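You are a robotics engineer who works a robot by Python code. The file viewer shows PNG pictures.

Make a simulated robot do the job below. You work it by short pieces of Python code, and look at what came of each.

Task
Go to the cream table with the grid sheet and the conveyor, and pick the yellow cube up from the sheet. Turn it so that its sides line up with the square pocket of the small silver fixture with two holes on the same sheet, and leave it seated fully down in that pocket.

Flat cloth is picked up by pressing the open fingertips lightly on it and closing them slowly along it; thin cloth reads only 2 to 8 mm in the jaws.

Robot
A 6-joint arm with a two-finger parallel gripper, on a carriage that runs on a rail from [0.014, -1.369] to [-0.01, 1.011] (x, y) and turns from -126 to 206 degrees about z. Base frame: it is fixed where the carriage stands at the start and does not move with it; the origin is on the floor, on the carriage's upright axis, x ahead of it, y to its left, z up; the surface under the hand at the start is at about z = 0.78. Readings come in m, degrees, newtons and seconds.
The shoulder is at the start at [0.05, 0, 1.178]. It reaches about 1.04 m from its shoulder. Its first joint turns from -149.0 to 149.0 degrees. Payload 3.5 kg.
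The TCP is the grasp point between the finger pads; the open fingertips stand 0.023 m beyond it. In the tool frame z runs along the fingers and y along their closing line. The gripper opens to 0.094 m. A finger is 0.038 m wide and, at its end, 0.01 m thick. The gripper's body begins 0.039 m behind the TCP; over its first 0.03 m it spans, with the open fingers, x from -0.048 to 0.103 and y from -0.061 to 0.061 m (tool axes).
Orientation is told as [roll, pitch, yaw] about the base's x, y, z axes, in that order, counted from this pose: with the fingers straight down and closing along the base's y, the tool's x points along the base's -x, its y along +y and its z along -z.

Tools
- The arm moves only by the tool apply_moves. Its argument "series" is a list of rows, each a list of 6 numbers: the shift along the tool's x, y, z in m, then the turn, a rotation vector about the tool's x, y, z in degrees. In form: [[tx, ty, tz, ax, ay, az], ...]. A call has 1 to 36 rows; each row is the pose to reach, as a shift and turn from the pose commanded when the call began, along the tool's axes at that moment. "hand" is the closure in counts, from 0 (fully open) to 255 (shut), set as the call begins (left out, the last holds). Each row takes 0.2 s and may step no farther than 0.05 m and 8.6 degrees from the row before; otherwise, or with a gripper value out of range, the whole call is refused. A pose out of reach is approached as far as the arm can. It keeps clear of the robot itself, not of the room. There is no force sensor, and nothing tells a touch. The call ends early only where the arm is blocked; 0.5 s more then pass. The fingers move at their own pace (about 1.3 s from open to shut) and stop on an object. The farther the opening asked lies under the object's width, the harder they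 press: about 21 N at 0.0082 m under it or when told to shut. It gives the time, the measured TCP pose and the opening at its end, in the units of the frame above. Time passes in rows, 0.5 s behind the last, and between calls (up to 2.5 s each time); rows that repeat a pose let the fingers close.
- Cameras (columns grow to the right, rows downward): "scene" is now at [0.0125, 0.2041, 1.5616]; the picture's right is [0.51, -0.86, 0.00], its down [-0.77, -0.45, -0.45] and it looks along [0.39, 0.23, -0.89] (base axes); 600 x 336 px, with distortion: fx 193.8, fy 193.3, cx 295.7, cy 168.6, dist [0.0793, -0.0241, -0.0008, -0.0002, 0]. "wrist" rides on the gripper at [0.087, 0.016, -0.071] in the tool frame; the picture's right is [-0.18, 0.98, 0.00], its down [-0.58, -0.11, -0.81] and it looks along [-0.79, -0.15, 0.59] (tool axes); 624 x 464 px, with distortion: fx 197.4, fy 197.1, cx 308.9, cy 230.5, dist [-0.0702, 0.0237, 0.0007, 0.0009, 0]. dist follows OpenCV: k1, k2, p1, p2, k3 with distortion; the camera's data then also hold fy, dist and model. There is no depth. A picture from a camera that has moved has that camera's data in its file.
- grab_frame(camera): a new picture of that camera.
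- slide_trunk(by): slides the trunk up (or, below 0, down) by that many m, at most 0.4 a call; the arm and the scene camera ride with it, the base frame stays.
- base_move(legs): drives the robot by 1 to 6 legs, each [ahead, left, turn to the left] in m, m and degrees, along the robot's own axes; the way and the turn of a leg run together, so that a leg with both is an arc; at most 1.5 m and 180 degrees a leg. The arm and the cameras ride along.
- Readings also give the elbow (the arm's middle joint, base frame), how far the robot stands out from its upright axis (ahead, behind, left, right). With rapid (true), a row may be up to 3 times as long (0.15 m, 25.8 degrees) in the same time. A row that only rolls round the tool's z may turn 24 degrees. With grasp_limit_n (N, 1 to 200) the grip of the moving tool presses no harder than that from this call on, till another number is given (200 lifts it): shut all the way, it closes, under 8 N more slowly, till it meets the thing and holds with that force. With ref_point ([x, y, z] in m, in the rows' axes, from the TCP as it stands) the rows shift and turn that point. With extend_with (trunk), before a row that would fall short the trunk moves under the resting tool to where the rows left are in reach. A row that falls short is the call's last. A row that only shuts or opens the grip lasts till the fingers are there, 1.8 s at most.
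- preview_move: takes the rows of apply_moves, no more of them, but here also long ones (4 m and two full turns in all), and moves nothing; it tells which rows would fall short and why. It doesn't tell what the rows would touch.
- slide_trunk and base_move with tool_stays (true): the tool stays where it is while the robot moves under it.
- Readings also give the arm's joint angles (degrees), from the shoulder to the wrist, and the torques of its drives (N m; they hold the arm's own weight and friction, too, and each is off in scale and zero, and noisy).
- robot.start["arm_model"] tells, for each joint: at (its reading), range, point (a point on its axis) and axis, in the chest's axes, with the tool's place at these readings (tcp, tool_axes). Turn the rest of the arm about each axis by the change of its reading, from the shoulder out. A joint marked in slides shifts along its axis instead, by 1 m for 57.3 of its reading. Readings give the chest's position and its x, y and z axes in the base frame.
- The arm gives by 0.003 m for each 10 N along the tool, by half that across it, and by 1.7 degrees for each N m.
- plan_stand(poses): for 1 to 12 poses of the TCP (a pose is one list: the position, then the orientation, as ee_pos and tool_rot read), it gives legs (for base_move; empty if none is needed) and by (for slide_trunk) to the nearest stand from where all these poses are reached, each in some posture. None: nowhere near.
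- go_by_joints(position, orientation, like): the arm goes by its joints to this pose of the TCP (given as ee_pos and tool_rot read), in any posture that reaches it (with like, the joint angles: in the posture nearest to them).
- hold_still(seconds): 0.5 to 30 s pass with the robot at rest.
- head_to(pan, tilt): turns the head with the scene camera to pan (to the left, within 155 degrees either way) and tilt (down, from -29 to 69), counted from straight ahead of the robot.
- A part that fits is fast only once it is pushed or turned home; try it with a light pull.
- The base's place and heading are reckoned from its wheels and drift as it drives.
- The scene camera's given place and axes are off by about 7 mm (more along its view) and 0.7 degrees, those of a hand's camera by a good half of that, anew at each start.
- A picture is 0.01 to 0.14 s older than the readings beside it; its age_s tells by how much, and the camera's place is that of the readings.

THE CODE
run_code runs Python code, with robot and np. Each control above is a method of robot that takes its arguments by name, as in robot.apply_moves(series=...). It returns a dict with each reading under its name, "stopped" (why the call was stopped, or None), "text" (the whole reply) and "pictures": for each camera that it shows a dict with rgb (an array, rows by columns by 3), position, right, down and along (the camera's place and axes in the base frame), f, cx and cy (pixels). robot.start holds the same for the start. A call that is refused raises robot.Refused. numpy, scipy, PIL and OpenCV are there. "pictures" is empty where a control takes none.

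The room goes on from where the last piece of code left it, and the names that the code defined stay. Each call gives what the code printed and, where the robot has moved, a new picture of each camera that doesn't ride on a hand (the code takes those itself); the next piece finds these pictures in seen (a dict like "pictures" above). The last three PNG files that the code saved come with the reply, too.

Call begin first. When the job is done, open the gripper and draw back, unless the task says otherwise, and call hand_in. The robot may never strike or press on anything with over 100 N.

Request:
begin()

```text
The code runs in /workdir/runs/start0.
t: 0.0
ee_pos: [0.3897, 0.3131, 1.0056]
tool_rot: [0.1, -0.1, 0.0]
gripper_width: 0.094
joint angles: [-42.7, 0.0, 1.8, 1.8, 0.0, -90.0, 42.7]
joint torques: [0.1, 0.09, 0.05, 0.07, 0.06, -0.03, 0.01]
elbow: [0.316, 0.2469, 1.1771]
trunk travel left (down, up): [-0.703, 0.267]
robot x, y, heading: [-0.0002, -0.0004, -0.3]
stands out: [0.442, 0.219, 1.223, 1.58]
chest position: [-0.0002, 0.0005, 1.1792]
chest axes: [[1.0, 0.0, 0.0], [0.0, 1.0, 0.0], [0.0, 0.0, 1.0]]
head pan, tilt: [30.6, 63.0]
at 0 s; pictures: scene
```

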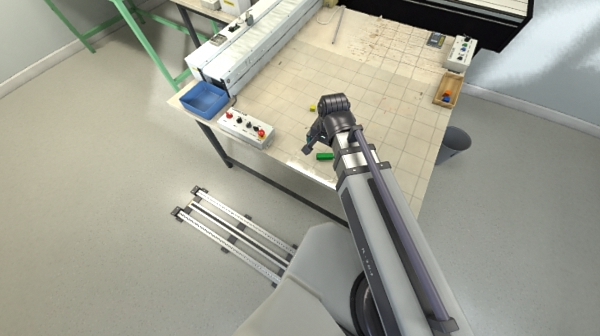

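```python
from PIL import Image
import cv2
print({k:v for k,v in robot.start.items() if k not in('pictures',)})
def save(p,name,s=2,crop=None):
    im=Image.fromarray(p['rgb'])
    if crop: im=im.crop(crop)
    im=im.resize((int(im.width*s),int(im.height*s)),Image.BICUBIC); im.save(name)
r=robot.grab_frame(camera='wrist')
print(r.keys())
w0=r['pictures']['wrist']
print({k:v for k,v in w0.items() if k!='rgb'})
s0=robot.start['pictures']['scene']
print({k:v for k,v in s0.items() if k!='rgb'})
save(w0,'w.png',2); save(s0,'s.png',4,(160,0,520,230))
```

```text
{'stopped': None, 'text': 't: 0.0\nee_pos: [0.3897, 0.3131, 1.0056]\ntool_rot: [0.1, -0.1, 0.0]\ngripper_width: 0.094\njoint angles: [-42.7, 0.0, 1.8, 1.8, 0.0, -90.0, 42.7]\njoint torques: [0.1, 0.09, 0.05, 0.07, 0.06, -0.03, 0.01]\nelbow: [0.316, 0.2469, 1.1771]\ntrunk travel left (down, up): [-0.703, 0.267]\nrobot x, y, heading: [-0.0002, -0.0004, -0.3]\nstands out: [0.442, 0.219, 1.223, 1.58]\nchest position: [-0.0002, 0.0005, 1.1792]\nchest axes: [[1.0, 0.0, 0.0], [0.0, 1.0, 0.0], [0.0, 0.0, 1.0]]\nhead pan, tilt: [30.6, 63.0]', 't': 0.0, 'ee_pos': [0.3897, 0.3131, 1.0056], 'tool_rot': [0.1, -0.1, 0.0], 'gripper_width': 0.094, 'joint angles': [-42.7, 0.0, 1.8, 1.8, 0.0, -90.0, 42.7], 'joint torques': [0.1, 0.09, 0.05, 0.07, 0.06, -0.03, 0.01], 'elbow': [0.316, 0.2469, 1.1771], 'trunk travel left (down, up)': [-0.703, 0.267], 'robot x, y, heading': [-0.0002, -0.0004, -0.3], 'stands out': [0.442, 0.219, 1.223, 1.58], 'chest position': [-0.0002, 0.0005, 1.1792], 'chest axes': [[1.0, 0.0, 0.0], [0.0, 1.0, 0.0], [0.0, 0.0, 1.0]], 'head pan, tilt': [30.6, 63.0], 'arm_model': {'at': [-42.68, 0.0, 1.78, 1.78, 0.0, -89.99, 42.67], 'range': [[-147.0, 147.0], [0.0, 0.0], [0.0, 14.0], [0.0, 14.0], [-164.0, 164.0], [-115.0, 115.0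], [-172.0, 172.0]], 'point': [[0.05, 0.0, -0.11], [0.05, 0.0, 0.0], [0.2787, 0.2109, 0.0], [0.3163, 0.2455, 0.0], [0.3163, 0.2455, 0.0], [0.3898, 0.3133, 0.0], [0.3898, 0.3133, -0.065]], 'axis': [[0.0, 0.0, -1.0], [0.0, 0.0, 0.0], [0.7352, 0.6779, 0.0], [0.7352, 0.6779, 0.0], [0.7352, 0.6779, 0.0], [0.6779, -0.7352, 0.0], [0.0001, 0.0001, -1.0]], 'slides': [False, False, True, True, False, False, False], 'tcp': [0.3898, 0.3133, -0.172], 'tool_axes': [[-1.0, -0.0001, -0.0001], [-0.0001, 1.0, 0.0001], [0.0001, 0.0001, -1.0]]}}
dict_keys(['stopped', 'text', 'taken', 'pictures'])
{'position': array([0.3021, 0.329 , 1.079 ]), 'right': array([1.850e-01, 9.827e-01, 8.000e-04]), 'down': array([ 0.5803, -0.1098,  0.807 ]), 'along': array([ 0.7932, -0.1488, -0.5906]), 'f': 197.4, 'cx': 308.9, 'cy': 230.5, 'fy': 197.1, 'dist': array([-0.0702,  0.0237,  0.0007,  0.0009,  0.    ]), 'model': 'radial', 'age_s': 0.085}
{'position': array([0.0125, 0.2041, 1.5616]), 'right': array([ 0.5094, -0.8605,  0.    ]), 'down': array([-0.7667, -0.4538, -0.4542]), 'along': array([ 0.3908,  0.2313, -0.8909]), 'f': 193.8, 'cx': 295.7, 'cy': 168.6, 'fy': 193.3, 'dist': array([ 0.0793, -0.0241, -0.0008, -0.0002,  0.    ]), 'model': 'radial', 'age_s': 0.064}
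at 0 s; pictures: w.png, s.png
```

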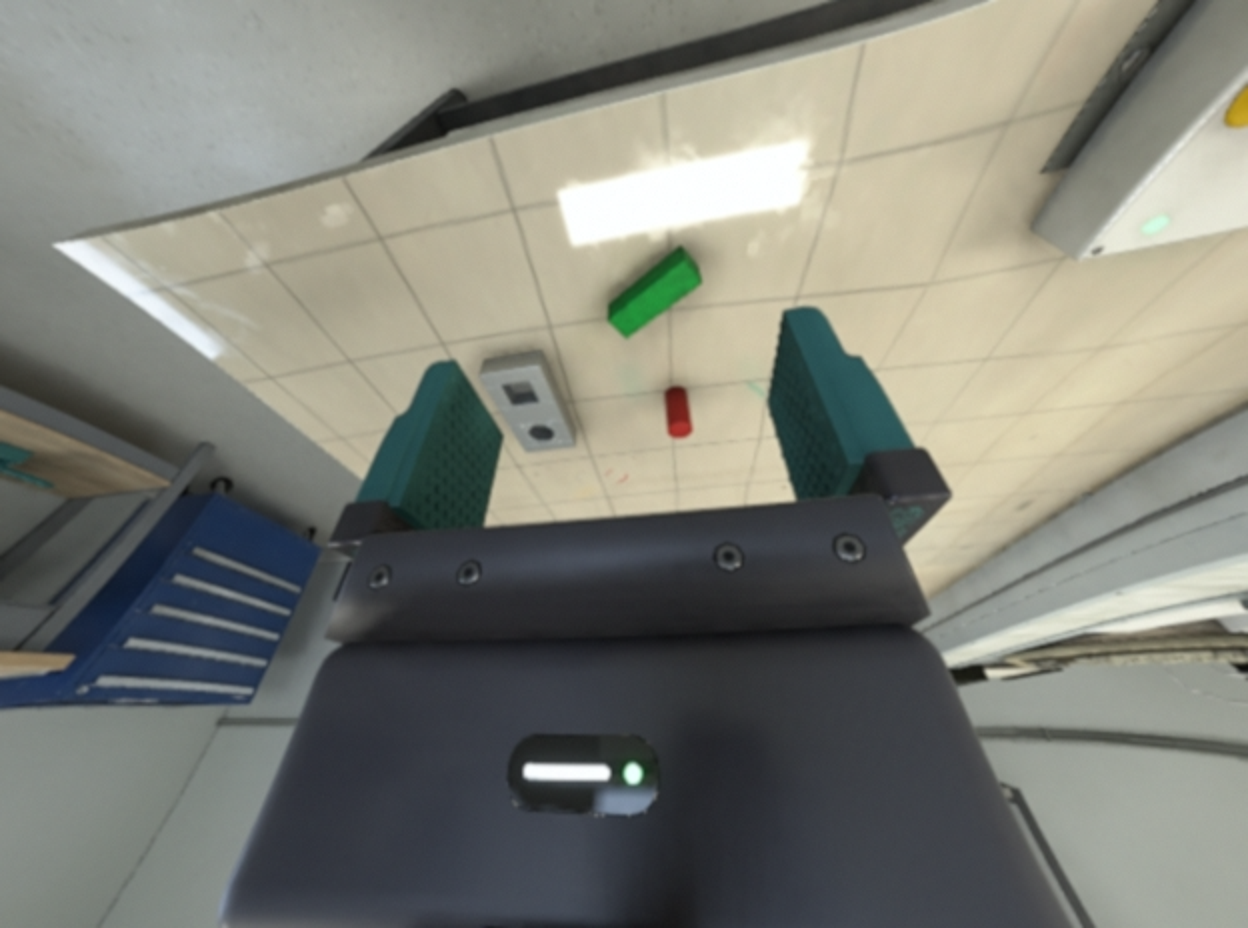

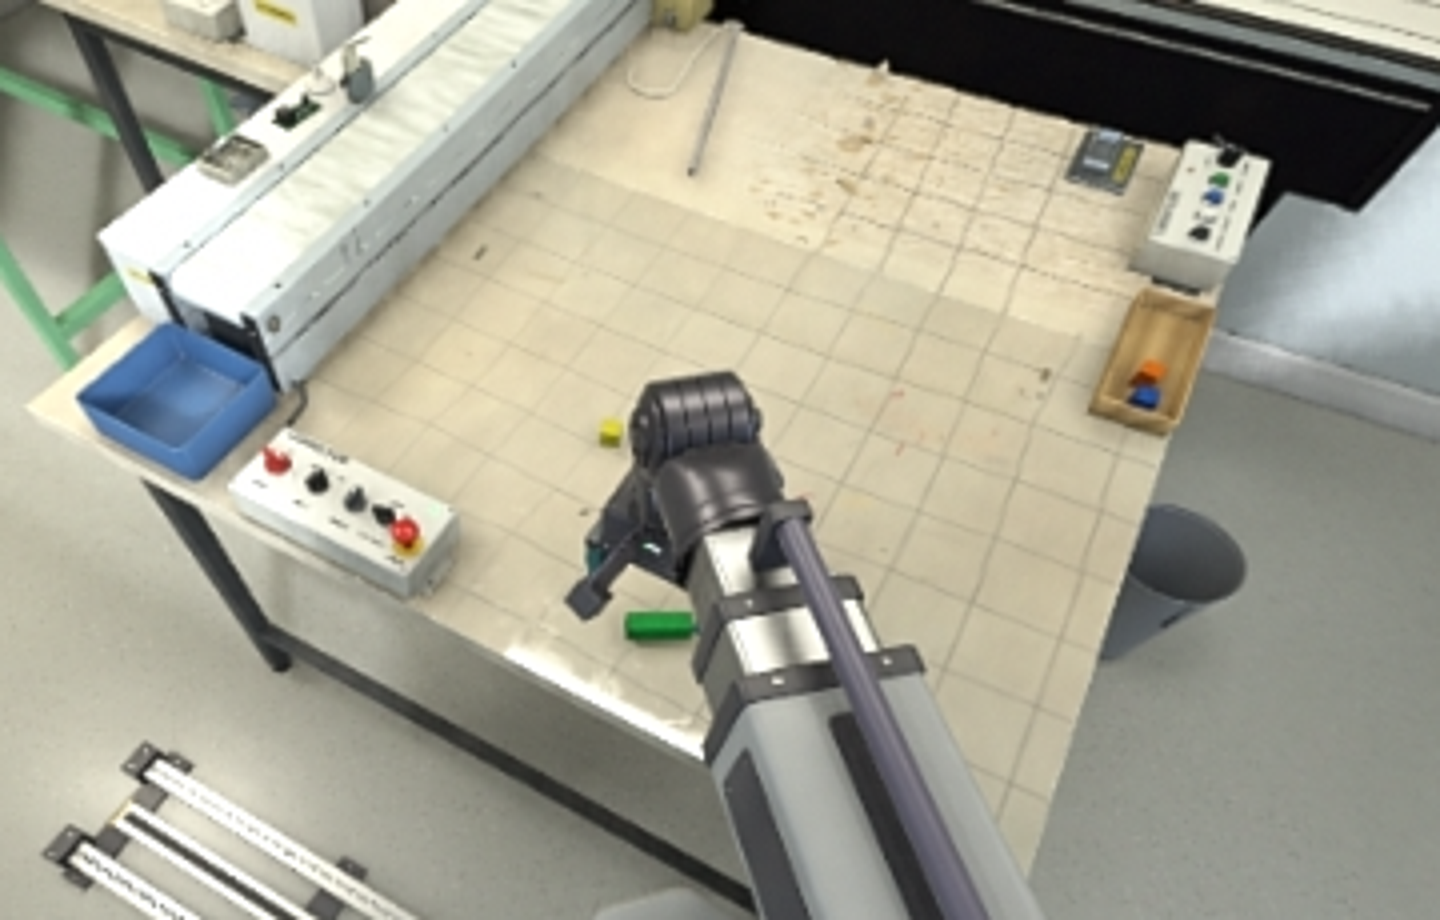

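```python
from scipy.spatial.transform import Rotation as Rot
def K(p): return np.array([[p['f'],0,p['cx']],[0,p.get('fy',p['f']),p['cy']],[0,0,1.]])
def Rc(p): return np.array([p['right'],p['down'],p['along']]).T
def ray(p,u,v):
    n=cv2.undistortPointsIter(np.array([[[u,v]]],float),K(p),np.array(p['dist'],float),None,None,(3,100,1e-10))[0,0]
    d=Rc(p)@np.array([n[0],n[1],1.]); return d/np.linalg.norm(d)
def hit(p,u,v,z):
    d=ray(p,u,v); o=np.array(p['position']); return o+d*(z-o[2])/d[2]
def proj(p,X):
    X=np.atleast_2d(X); Xc=(X-np.array(p['position']))@Rc(p)
    return cv2.projectPoints(Xc.reshape(-1,1,3),np.zeros(3),np.zeros(3),K(p),np.array(p['dist'],float))[0].reshape(-1,2)
R0=np.diag([-1.,1,-1])
def Rtool(rot): return Rot.from_euler('xyz',rot,degrees=True).as_matrix()@R0
print('cube',hit(s0,160+610/4,433/4,0.79))
print('green',hit(s0,160+660/4,626/4,0.79),hit(w0,655/2,293/2,0.79))
print('red',hit(w0,678/2,412/2,0.79))
print('fix',hit(w0,520/2,391/2,0.80),hit(w0,541/2,432/2,0.80))
print('ctrl',hit(s0,160+455/4,515/4,0.84),hit(s0,160+410/4,570/4,0.84))
```

```text
cube [0.70348262 0.51032191 0.79      ]
green [0.47367471 0.3202265  0.79      ] [0.4744547  0.32663162 0.79      ]
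red [0.61538318 0.33530902 0.79      ]
fix [0.54619476 0.18690955 0.8       ] [0.6084985  0.18633377 0.8       ]
ctrl [0.45635358 0.58529279 0.84      ] [0.36638889 0.58596068 0.84      ]
at 0 s; pictures: none, as the robot has not moved
```

```python
for rows in ([[0,0,0.03,0,0,0]],[[0,0,0.1,0,0,0]],[[0,0,0.2,0,0,0]],[[-0.31,0.2,0.0,0,0,0]],[[-0.31,0.2,0.1,0,0,0]]):
    r=robot.preview_move(series=rows); print(rows,r['text'])
print(robot.plan_stand(poses=[[0.70,0.51,0.79,0,0,0],[0.55,0.19,0.8,0,0,0]])['text'])
```

```text
[[0, 0, 0.03, 0, 0, 0]] would fall short: row 1 (row 1: the arm can't take that pose from this posture; short by 0.029 m and 0.0 degrees; no clear posture reaches the last pose from here; with extend_with the robot looks for a place from which the rows are in reach)
[[0, 0, 0.1, 0, 0, 0]] would fall short: row 1 (row 1: the arm can't take that pose from this posture; short by 0.099 m and 0.0 degrees; the last pose is in reach with the trunk moved by -0.1 m; with extend_with the robot looks for a place from which the rows are in reach)
[[0, 0, 0.2, 0, 0, 0]] would fall short: row 1 (row 1: the arm can't take that pose from this posture; short by 0.199 m and 0.0 degrees; the last pose is in reach with the trunk moved by -0.2 m; with extend_with the robot looks for a place from which the rows are in reach)
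[[-0.31, 0.2, 0.0, 0, 0, 0]] every row is in reach
[[-0.31, 0.2, 0.1, 0, 0, 0]] would fall short: row 1 (row 1: the arm can't take that pose from this posture; short by 0.376 m and 0.0 degrees; the last pose is in reach with the trunk moved by -0.1 m; with extend_with the robot looks for a place from which the rows are in reach)
legs: None
by: None
at 0 s; pictures: scene
```

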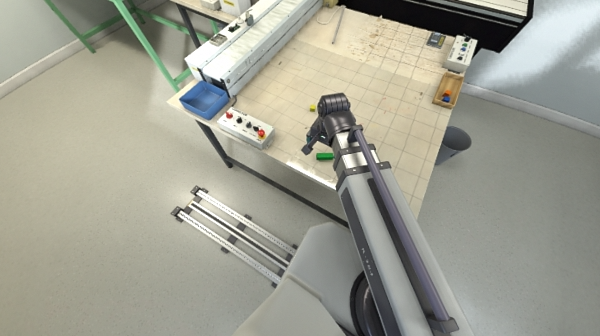

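```python
state={'r':robot.start}
def upd(r):
    if 'ee_pos' in r: state['r']=r
    return r
def pose():
    r=state['r']; return np.array(r['ee_pos']),Rtool(r['tool_rot'])
def show(r):
    print({k:r.get(k) for k in('t','ee_pos','tool_rot','gripper_width','stopped','joint angles','joint torques','chest position')})
def rows_to(p1,R1,p0,Ra,step=0.03,astep=6,ease=True):
    d=Ra.T@(np.array(p1)-p0); rv=Rot.from_matrix(Ra.T@R1).as_rotvec(degrees=True)
    n=int(max(1,np.ceil(np.linalg.norm(d)/step),np.ceil(np.linalg.norm(rv)/astep)))
    return [list(map(float,np.r_[d,rv]*(i/n))) for i in range(1,n+1)]
def move(x,y,yaw=0,roll=0,pitch=0,step=0.03,astep=6,hold=1,z=None,**kw):
    p0,Ra=pose()
    rows=rows_to([x,y,p0[2] if z is None else z],Rtool([roll,pitch,yaw]),p0,Ra,step,astep)
    rows+= [rows[-1]]*hold
    r=upd(robot.apply_moves(series=rows,**kw)); show(r); return r
def trunk(by):
    r=upd(robot.slide_trunk(by=float(by))); show(r); return r
def grab(c='wrist'):
    p=robot.grab_frame(camera=c)['pictures'][c]; p['ee']=np.array(state['r']['ee_pos']); p['rot']=np.array(state['r']['tool_rot']); return p
r=move(0.62,0.50)
w1=grab(); save(w1,'w.png',2)
s1=grab('scene'); save(s1,'s.png',6,(270,60,450,200))
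```

```text
{'t': 2.8, 'ee_pos': [0.6209, 0.4988, 1.0068], 'tool_rot': [0.1, -0.1, 0.0], 'gripper_width': 0.094, 'stopped': None, 'joint angles': [-41.1, 0.0, 10.2, 10.2, 0.0, -90.0, 41.1], 'joint torques': [-0.12, 0.09, -0.43, -0.43, 0.04, 0.05, 0.01], 'chest position': [-0.0001, 0.0006, 1.1792]}
at 3 s; pictures: scene, w.png, s.png
```

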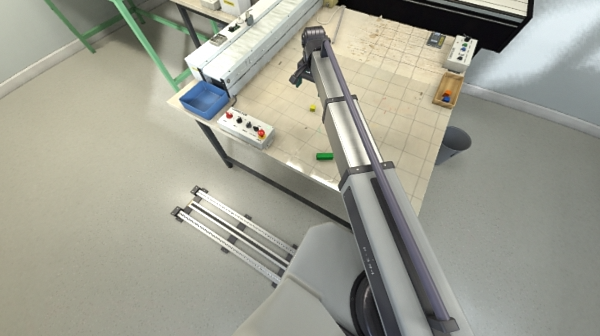

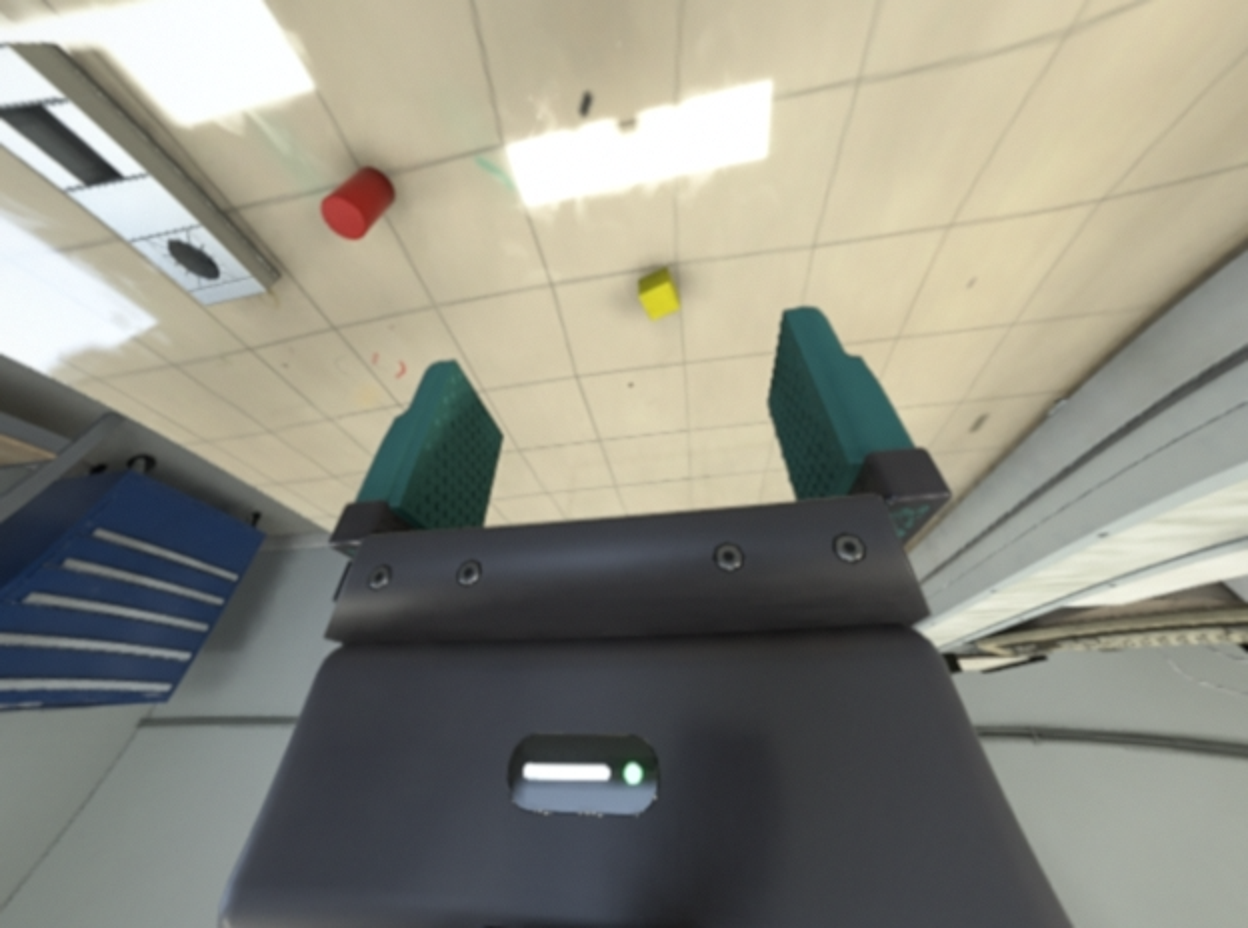

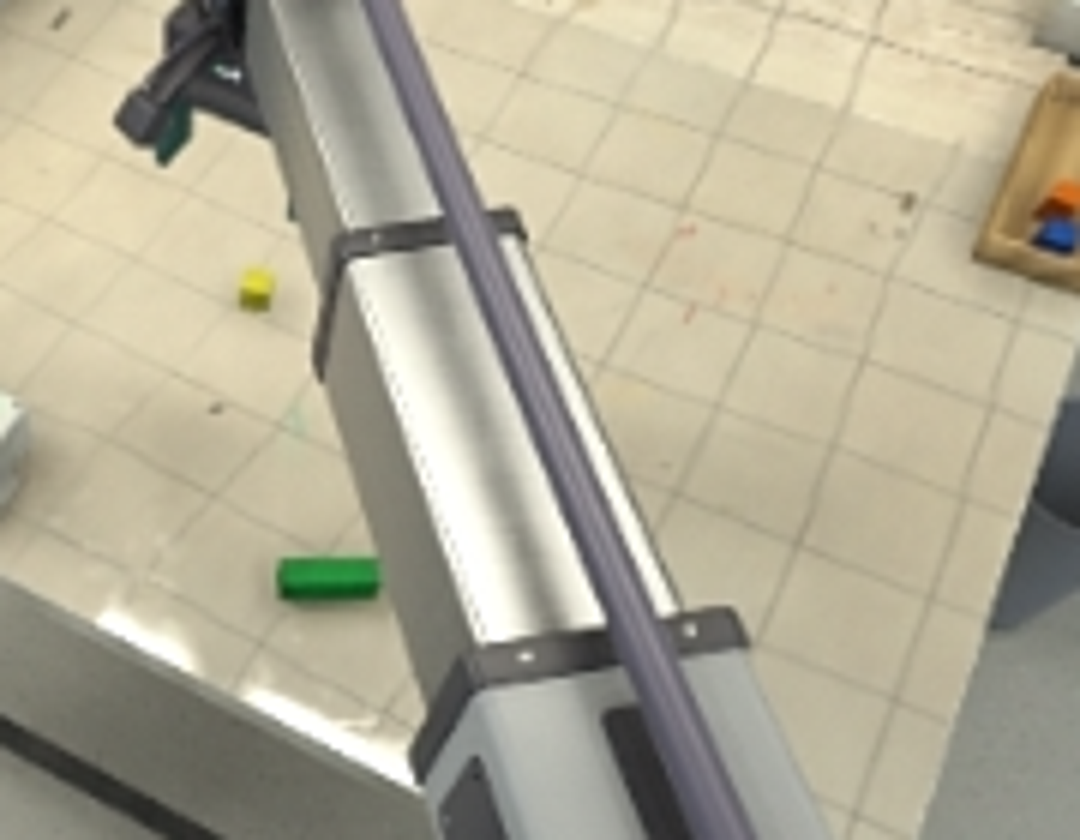

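```python
print(hit(w1,659/2,296/2,0.795))
r=move(0.68,0.51)
w2=grab()
r=trunk(-0.11)
w3=grab(); save(w3,'w.png',2)
```

```text
[0.70472021 0.51597582 0.795     ]
{'t': 3.9, 'ee_pos': [0.6783, 0.5103, 1.0066], 'tool_rot': [0.1, -0.1, 0.0], 'gripper_width': 0.094, 'stopped': None, 'joint angles': [-39.1, 0.0, 11.7, 11.7, 0.0, -90.0, 39.1], 'joint torques': [-0.27, 0.08, 0.07, -0.07, -0.03, 0.09, 0.03], 'chest position': [-0.0003, 0.0005, 1.1792]}
{'t': 5.7, 'ee_pos': [0.6765, 0.5093, 0.8959], 'tool_rot': [0.1, -0.1, 0.0], 'gripper_width': 0.094, 'stopped': None, 'joint angles': [-39.1, 0.0, 11.7, 11.7, 0.0, -90.0, 39.1], 'joint torques': [0.03, 0.09, -0.16, -0.21, 0.04, -0.02, 0.0], 'chest position': [0.0002, 0.0003, 1.0693]}
at 6 s; pictures: scene, w.png
```

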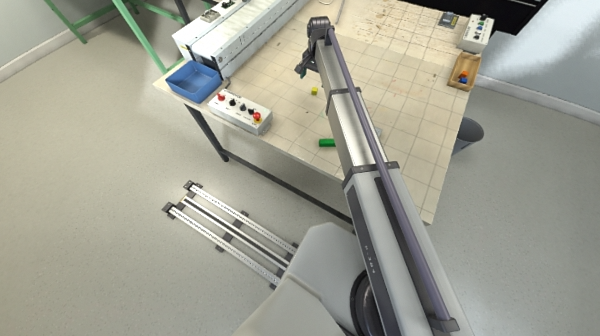

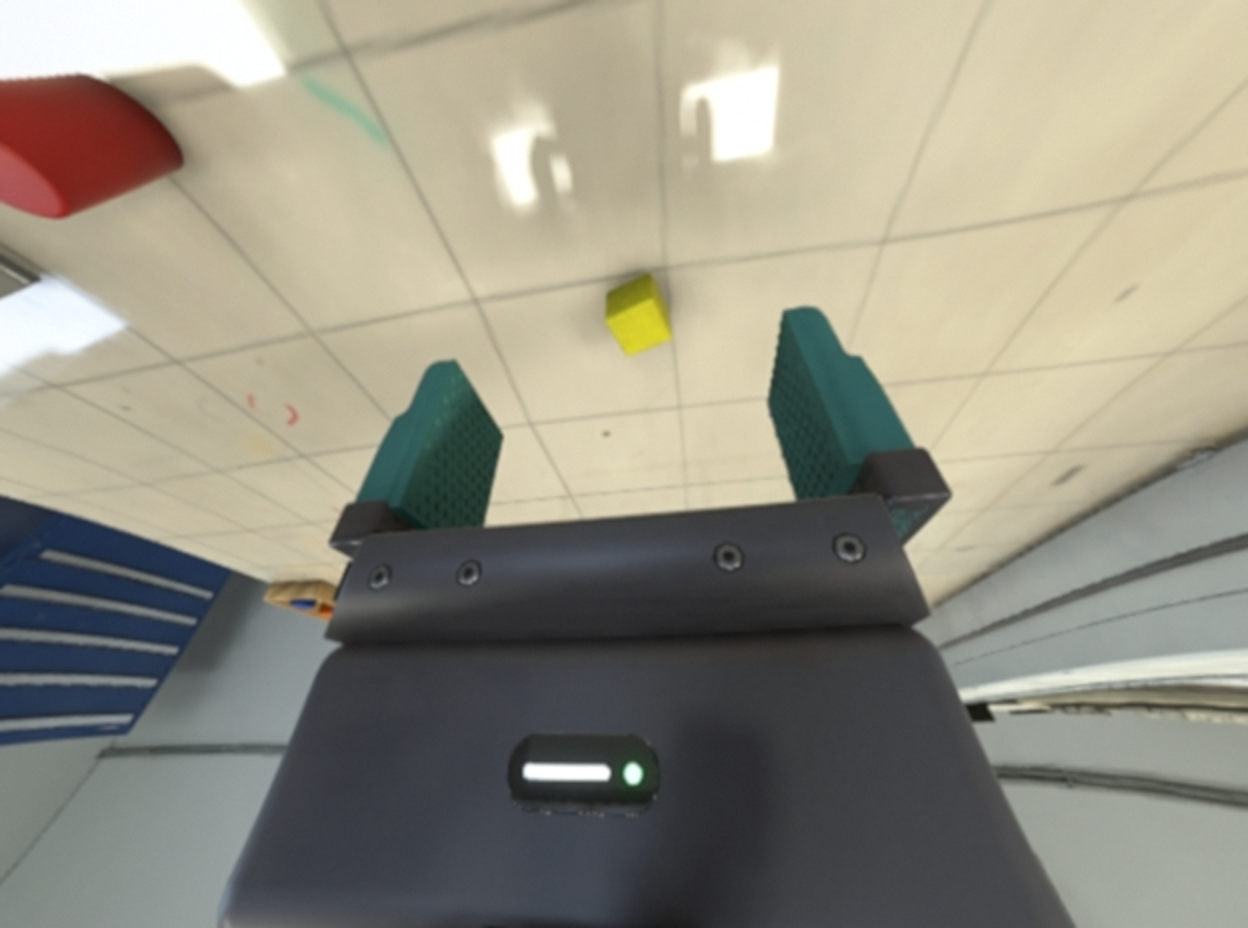

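```python
views={'w0':w0,'w1':w1,'w2':w2,'w3':w3}
r=trunk(-0.04)
views['c0']=grab()
r=move(0.705,0.515,0,hold=2); views['c1']=grab()
r=move(0.705,0.515,45,astep=8,hold=2); views['c2']=grab()
r=move(0.705,0.515,90,astep=8,hold=2); views['c3']=grab()
r=move(0.705,0.515,-45,astep=8,hold=2); views['c4']=grab()
r=move(0.705,0.515,-90,astep=8,hold=2); views['c5']=grab()
def montage(keys,X,name,half=40,s=6,cols=3,draw=None):
    ims=[]
    for k in keys:
        p=views[k]; u,v=proj(p,X)[0]; u0,v0=int(u)-half,int(v)-half
        im=Image.fromarray(p['rgb']).crop((u0,v0,u0+2*half,v0+2*half)).resize((2*half*s,2*half*s),Image.BICUBIC)
        a=np.array(im)
        if draw: draw(k,a,lambda uv:(np.array(uv)-[u0,v0]+0.5)*s-0.5)
        cv2.putText(a,f'{k} {u0},{v0}',(5,18),0,0.6,(255,0,0),2); ims.append(a)
    while len(ims)%cols: ims.append(np.zeros_like(ims[0]))
    Image.fromarray(np.vstack([np.hstack(ims[i:i+cols]) for i in range(0,len(ims),cols)])).save(name)
montage(['c0','c1','c2','c3','c4','c5'],[0.705,0.515,0.79],'m.png')
```

```text
{'t': 6.6, 'ee_pos': [0.6767, 0.5093, 0.8566], 'tool_rot': [0.1, -0.1, 0.0], 'gripper_width': 0.094, 'stopped': None, 'joint angles': [-39.1, 0.0, 11.7, 11.7, 0.0, -90.0, 39.1], 'joint torques': [0.17, 0.07, 0.05, -0.03, 0.08, -0.05, -0.01], 'chest position': [0.0001, -0.0002, 1.0285]}
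{'t': 7.5, 'ee_pos': [0.7052, 0.5167, 0.8566], 'tool_rot': [-0.3, 0.4, 0.0], 'gripper_width': 0.094, 'stopped': None, 'joint angles': [-38.2, 0.0, 12.5, 12.5, 0.1, -90.5, 38.2], 'joint torques': [-0.39, 0.1, 0.0, -0.03, -0.01, 0.05, 0.02], 'chest position': [0.0015, 0.0004, 1.0284]}
{'t': 9.1, 'ee_pos': [0.7054, 0.5141, 0.8556], 'tool_rot': [0.1, -0.1, 45.1], 'gripper_width': 0.094, 'stopped': None, 'joint angles': [-38.1, 0.0, 12.4, 12.4, 0.0, -90.0, -7.0], 'joint torques': [-0.04, 0.08, 0.15, 0.01, -0.03, -0.05, 0.03], 'chest position': [0.0014, 0.0004, 1.0284]}
{'t': 10.8, 'ee_pos': [0.7052, 0.5144, 0.8556], 'tool_rot': [-0.1, 0.0, 90.0], 'gripper_width': 0.094, 'stopped': None, 'joint angles': [-38.2, 0.0, 12.4, 12.4, 0.0, -90.0, -51.9], 'joint torques': [-0.39, 0.09, 0.37, 0.09, -0.02, -0.02, 0.02], 'chest position': [0.0014, 0.0004, 1.0284]}
{'t': 14.7, 'ee_pos': [0.7051, 0.5153, 0.8564], 'tool_rot': [-0.3, 0.0, -44.9], 'gripper_width': 0.094, 'stopped': None, 'joint angles': [-38.2, 0.0, 12.5, 12.5, 0.0, -90.3, 83.3], 'joint torques': [0.05, 0.08, -0.25, 0.05, 0.06, 0.04, -0.02], 'chest position': [0.0014, 0.0004, 1.0284]}
{'t': 16.4, 'ee_pos': [0.7033, 0.5157, 0.8562], 'tool_rot': [0.0, -0.1, -90.3], 'gripper_width': 0.094, 'stopped': None, 'joint angles': [-38.3, 0.0, 12.4, 12.4, -0.1, -90.0, 128.5], 'joint torques': [0.05, 0.08, 0.35, 0.13, 0.0, 0.03, -0.03], 'chest position': [0.0014, 0.0004, 1.0284]}
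at 16 s; pictures: scene, m.png
```

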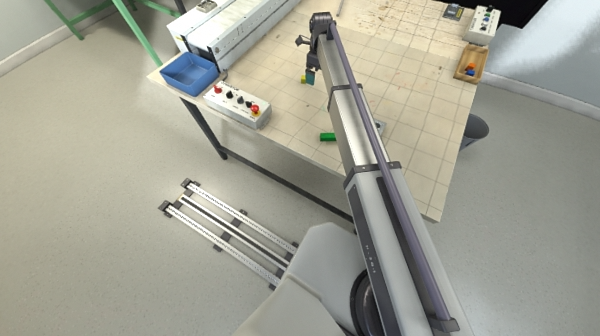

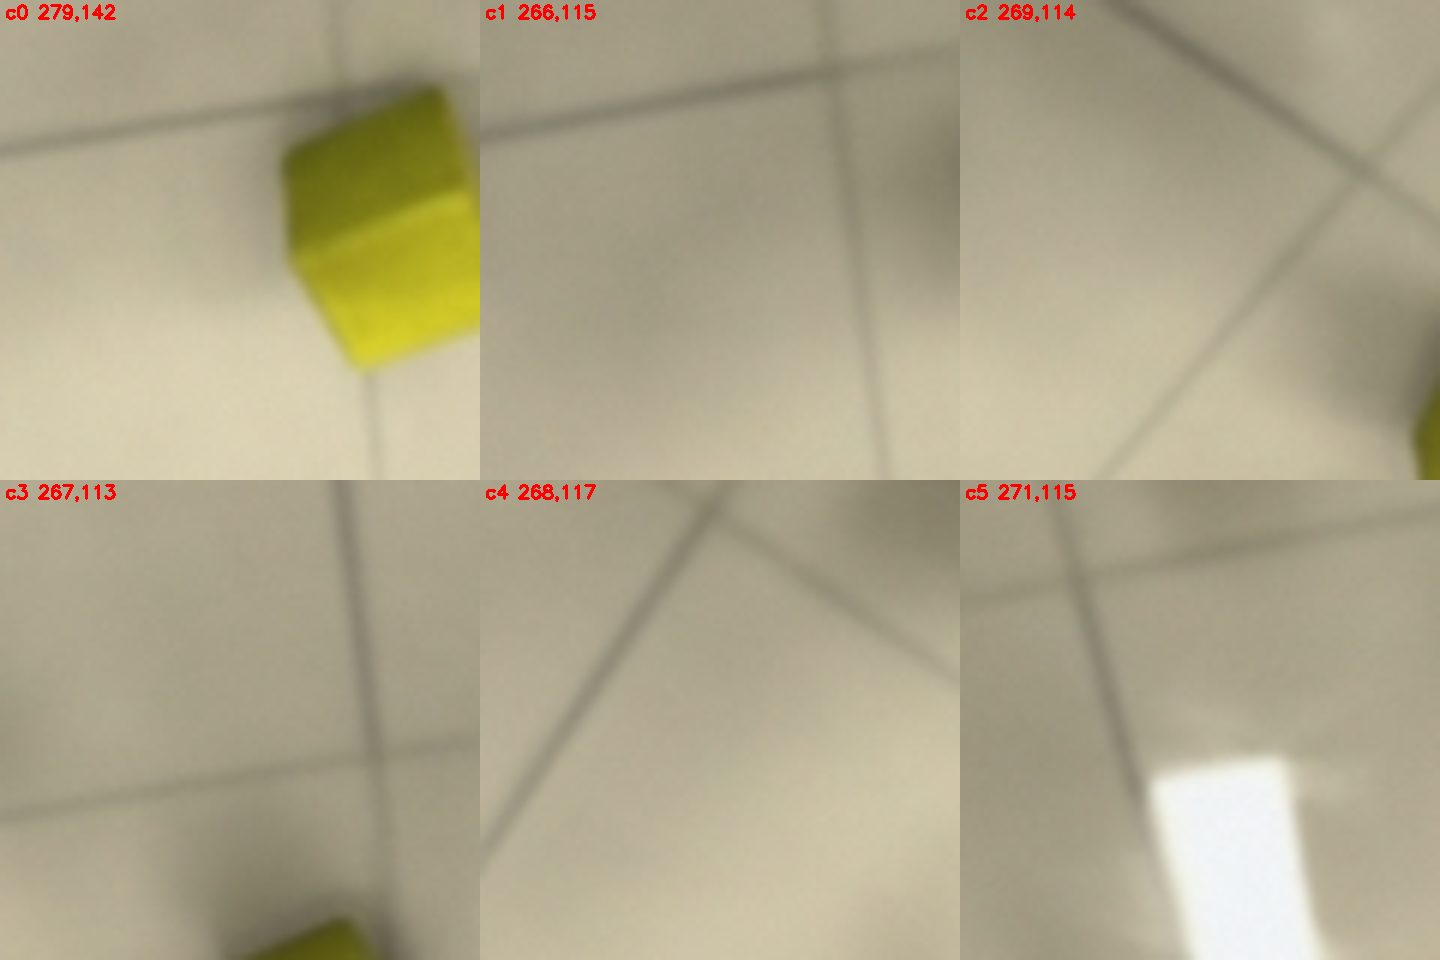

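```python
def ymask(p):
    a=p['rgb'].astype(float); 
    m=((a[...,1]-a[...,2])/(a[...,1]+10)>0.45)&(abs(a[...,0]-a[...,1])<0.2*a[...,1])&(a[...,1]>50)
    n,l,st,c=cv2.connectedComponentsWithStats(m.astype(np.uint8))
    if n<2: return None,None
    i=1+np.argmax(st[1:,4]); return l==i,c[i]
def tri(obs):
    A=np.zeros((3,3));b=np.zeros(3)
    for p,(u,v) in obs:
        d=ray(p,u,v); M=np.eye(3)-np.outer(d,d); A+=M;b+=M@np.array(p['position'])
    X=np.linalg.solve(A,b); return X,[np.round(proj(p,X)[0]-uv,1) for p,uv in obs]
ks=['w1','w2','w3','c0','c1','c2','c3','c4','c5']
for k in ks:
    m,c=ymask(views[k]); print(k,c,m.sum(),views[k]['position'],hit(views[k],*c,0.79))
print(tri([(views[k],ymask(views[k])[1]) for k in ks]))
Image.fromarray(np.vstack([np.hstack([views[k]['rgb'][:330] for k in kk]) for kk in (['c0','c1'],['c2','c3'],['c4','c5'])])).save('m.png')
```

```text
w1 [329.01373626 146.87912088] 364 [0.5342 0.5153 1.0774] [0.70567383 0.515437   0.79      ]
w2 [316.42393509 111.07302231] 493 [0.5898 0.5266 1.0782] [0.70553042 0.51531024 0.79      ]
w3 [318.54437229 157.35714286] 924 [0.5897 0.5265 0.9694] [0.70666407 0.51493634 0.79      ]
c0 [344.51662612 180.21735604] 1233 [0.5902 0.5274 0.9273] [0.70647994 0.53724331 0.79      ]
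c1 [385.8      141.630721] 1595 [0.6193 0.5342 0.9287] [0.70340484 0.57528191 0.79      ]
c2 [363.63480392 187.8504902 ] 1224 [0.6331 0.465  0.9272] [0.70442961 0.57493097 0.79      ]
c3 [319.38320775 205.89989236] 929 [0.6884 0.4289 0.9287] [0.70445451 0.57546961 0.79      ]
c4 [368.94311867  84.58515855] 3059 [0.6546 0.5905 0.9282] [0.70637208 0.57717045 0.79      ]
c5 [293.16384522  61.9050786 ] 3308 [0.7197 0.6025 0.9282] [0.70559753 0.57536158 0.79      ]
(array([0.69652486, 0.54605268, 0.80948172]), [array([21.1, -1.8]), array([23.5, -5.4]), array([33. , -2.7]), array([13.7,  4.8]), array([-36.9,  12.1]), array([-14.3,  -5.8]), array([ 5.2, -8. ]), array([-43.4,  47.8]), array([-4.2, 69.9])])
at 16 s; pictures: m.png
```

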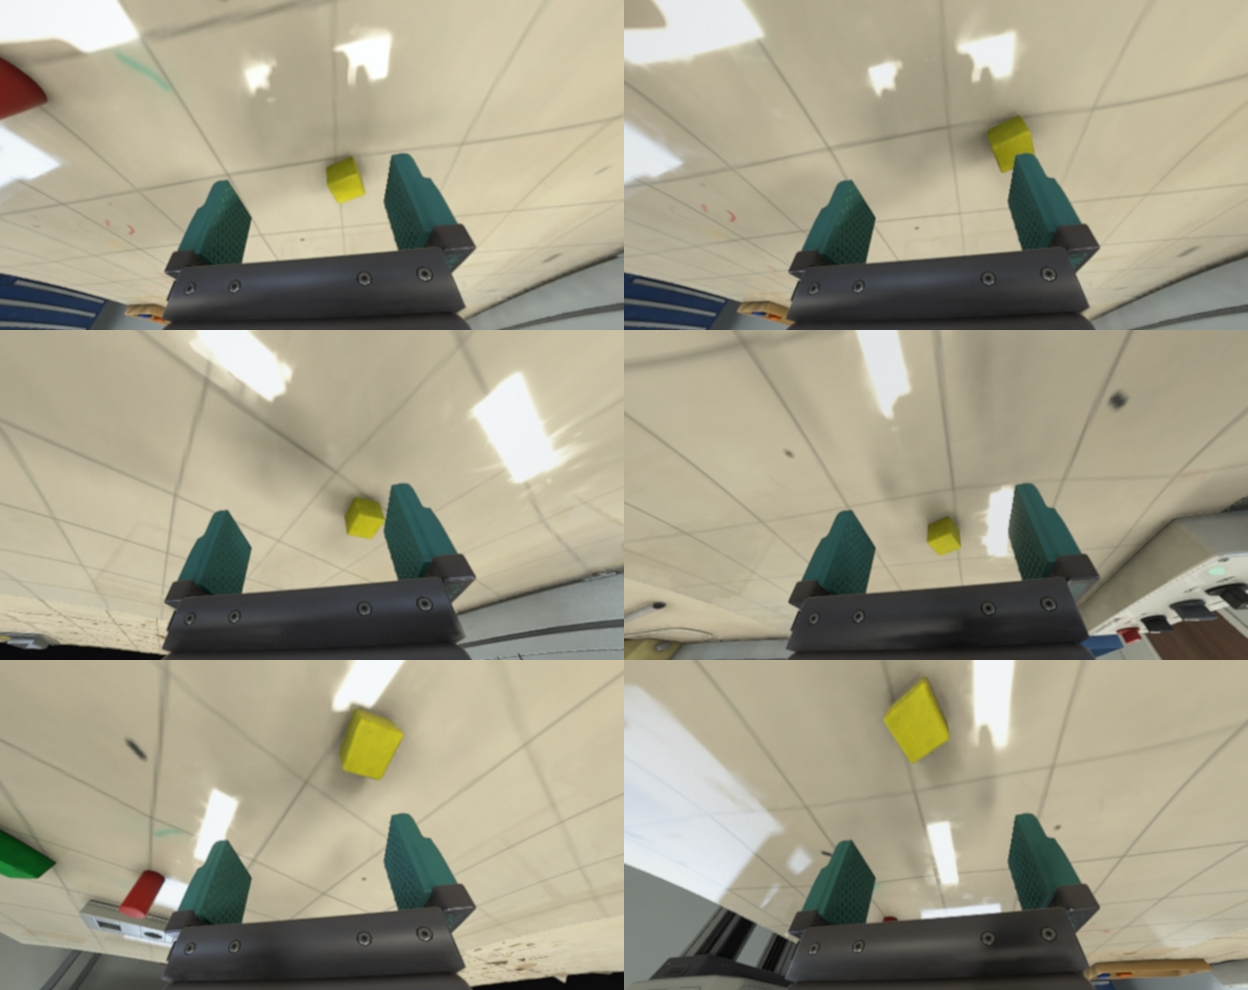

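```python
r=move(0.70,0.572,-90,hold=2); views['d0']=grab()
r=move(0.70,0.572,-45,astep=8,hold=2); views['d1']=grab()
r=move(0.70,0.572,0,astep=8,hold=2); views['d2']=grab()
r=move(0.70,0.572,45,astep=8,hold=2); views['d3']=grab()
r=move(0.70,0.572,90,astep=8,hold=2); views['d4']=grab()
r=move(0.70,0.572,15,astep=8,hold=2); views['d5']=grab()
ks=['d0','d1','d2','d3','d4','d5']
for k in ks:
    m,c=ymask(views[k]); print(k,c,m.sum(),views[k]['position'],hit(views[k],*c,0.79))
montage(ks,[0.705,0.575,0.79],'m.png')
```

```text
{'t': 17.5, 'ee_pos': [0.7018, 0.574, 0.8563], 'tool_rot': [0.0, -0.1, -90.1], 'gripper_width': 0.094, 'stopped': None, 'joint angles': [-41.3, 0.0, 13.4, 13.4, -0.1, -90.0, 131.4], 'joint torques': [0.08, 0.05, 0.23, 0.06, 0.09, 0.07, -0.02], 'chest position': [0.0014, 0.0004, 1.0284]}
{'t': 19.2, 'ee_pos': [0.7, 0.5712, 0.8566], 'tool_rot': [0.5, 0.2, -44.8], 'gripper_width': 0.094, 'stopped': None, 'joint angles': [-41.3, 0.0, 13.3, 13.3, 0.2, -89.5, 86.1], 'joint torques': [-0.11, 0.06, 0.35, 0.1, 0.05, -0.03, 0.02], 'chest position': [0.0014, 0.0004, 1.0284]}
{'t': 20.9, 'ee_pos': [0.6998, 0.571, 0.8566], 'tool_rot': [0.0, -0.1, 0.1], 'gripper_width': 0.094, 'stopped': None, 'joint angles': [-41.3, 0.0, 13.3, 13.3, 0.0, -89.9, 41.2], 'joint torques': [-0.14, 0.07, 0.2, 0.08, 0.02, -0.1, 0.03], 'chest position': [0.0014, 0.0004, 1.0284]}
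{'t': 22.6, 'ee_pos': [0.699, 0.5716, 0.8558], 'tool_rot': [0.1, 0.2, 44.9], 'gripper_width': 0.094, 'stopped': None, 'joint angles': [-41.4, 0.0, 13.3, 13.3, 0.0, -90.3, -3.5], 'joint torques': [-0.12, 0.07, -0.13, -0.15, 0.0, -0.03, 0.02], 'chest position': [0.0014, 0.0004, 1.0284]}
{'t': 24.4, 'ee_pos': [0.7008, 0.5722, 0.8568], 'tool_rot': [0.0, 0.1, 89.9], 'gripper_width': 0.094, 'stopped': None, 'joint angles': [-41.4, 0.0, 13.4, 13.4, -0.1, -90.0, -48.6], 'joint torques': [-0.03, 0.1, 0.18, 0.02, -0.01, 0.01, 0.0], 'chest position': [0.0014, 0.0004, 1.0284]}
{'t': 26.9, 'ee_pos': [0.7002, 0.5721, 0.8563], 'tool_rot': [-0.2, 0.1, 15.1], 'gripper_width': 0.094, 'stopped': None, 'joint angles': [-41.4, 0.0, 13.4, 13.4, -0.1, -90.2, 26.3], 'joint torques': [0.15, 0.08, -0.28, -0.26, 0.09, -0.02, -0.02], 'chest position': [0.0014, 0.0004, 1.0284]}
d0 [313.49782203 152.84940884] 1607 [0.719  0.6606 0.9281] [0.70650156 0.57483676 0.79      ]
d1 [317.82908163 155.80739796] 1568 [0.6489 0.6435 0.9287] [0.70583109 0.57532845 0.79      ]
d2 [313.8372859  160.22859025] 1518 [0.6121 0.5877 0.9288] [0.70453817 0.57471724 0.79      ]
d3 [306.89766484 161.74038462] 1456 [0.6253 0.5228 0.9277] [0.70307993 0.57417918 0.79      ]
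d4 [303.83042394 155.82107232] 1604 [0.6854 0.4867 0.9286] [0.70580652 0.57331062 0.79      ]
d5 [310.8879668  160.61964039] 1446 [0.6114 0.5662 0.9284] [0.70399448 0.57422249 0.79      ]
at 27 s; pictures: scene, m.png
```

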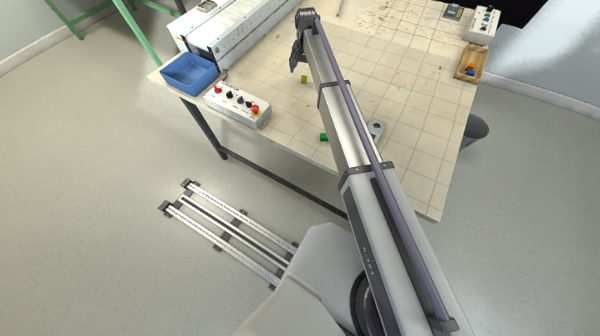

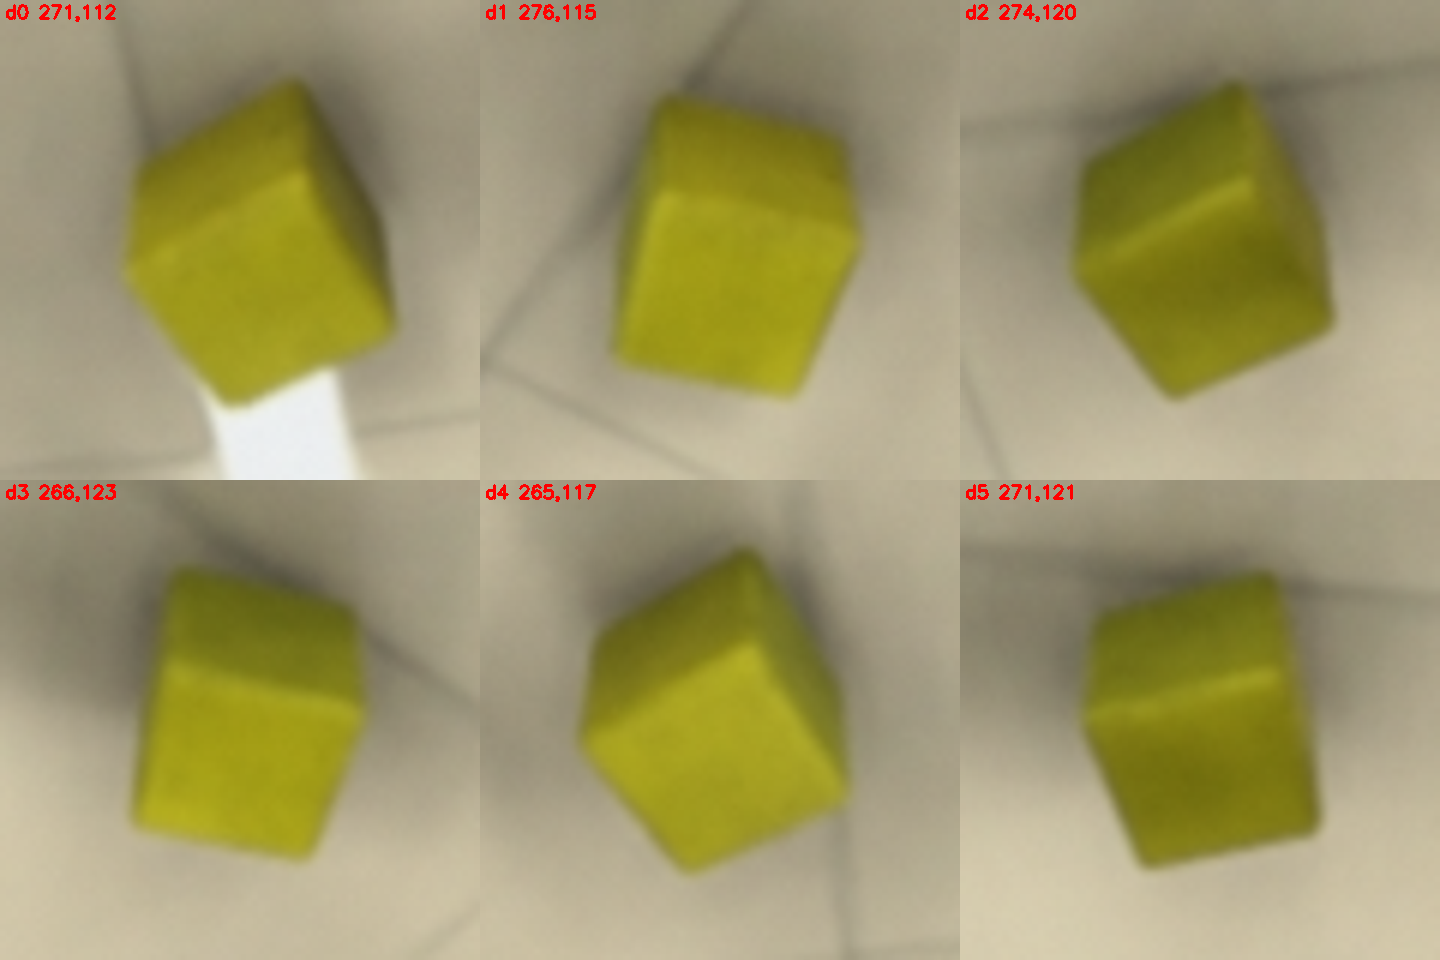

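```python
r=trunk(0.04); views['d6']=grab()
r=move(0.62,0.57,15,hold=2); views['d7']=grab()
r=move(0.50,0.19,0,hold=2); views['f0']=grab()
r=move(0.55,0.19,0,hold=2); views['f1']=grab()
save(views['f0'],'f0.png',2); save(views['f1'],'f1.png',2)
```

```text
{'t': 28.0, 'ee_pos': [0.6999, 0.5705, 0.8964], 'tool_rot': [-0.2, 0.1, 15.2], 'gripper_width': 0.094, 'stopped': None, 'joint angles': [-41.4, 0.0, 13.4, 13.4, -0.1, -90.2, 26.1], 'joint torques': [-0.09, 0.11, -0.11, -0.13, 0.03, -0.04, 0.0], 'chest position': [0.0009, 0.0003, 1.0692]}
{'t': 29.1, 'ee_pos': [0.6174, 0.5709, 0.8968], 'tool_rot': [0.1, -0.5, 15.0], 'gripper_width': 0.094, 'stopped': None, 'joint angles': [-45.2, 0.0, 11.6, 11.6, -0.1, -89.6, 30.2], 'joint torques': [0.12, 0.1, -0.05, -0.09, 0.07, -0.14, -0.03], 'chest position': [0.0009, 0.0003, 1.0697]}
{'t': 30.3, 'ee_pos': [0.5892, 0.4737, 0.8969], 'tool_rot': [0.2, 0.0, 10.8], 'gripper_width': 0.094, 'stopped': None, 'joint angles': [-41.3, 0.0, 9.1, 9.1, 0.1, -89.9, 30.5], 'joint torques': [-0.21, 0.1, -0.32, -0.24, -0.08, -0.16, 0.01], 'chest position': [0.0009, 0.0004, 1.0696]}
{'t': 31.9, 'ee_pos': [0.566, 0.3095, 0.8968], 'tool_rot': [0.1, 0.1, 5.0], 'gripper_width': 0.094, 'stopped': None, 'joint angles': [-31.0, 0.0, 5.8, 5.8, 0.1, -90.0, 26.0], 'joint torques': [0.21, 0.07, 0.57, 0.18, -0.04, -0.13, -0.02], 'chest position': [0.0009, 0.0002, 1.0697]}
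at 32 s; pictures: scene, f0.png, f1.png
```

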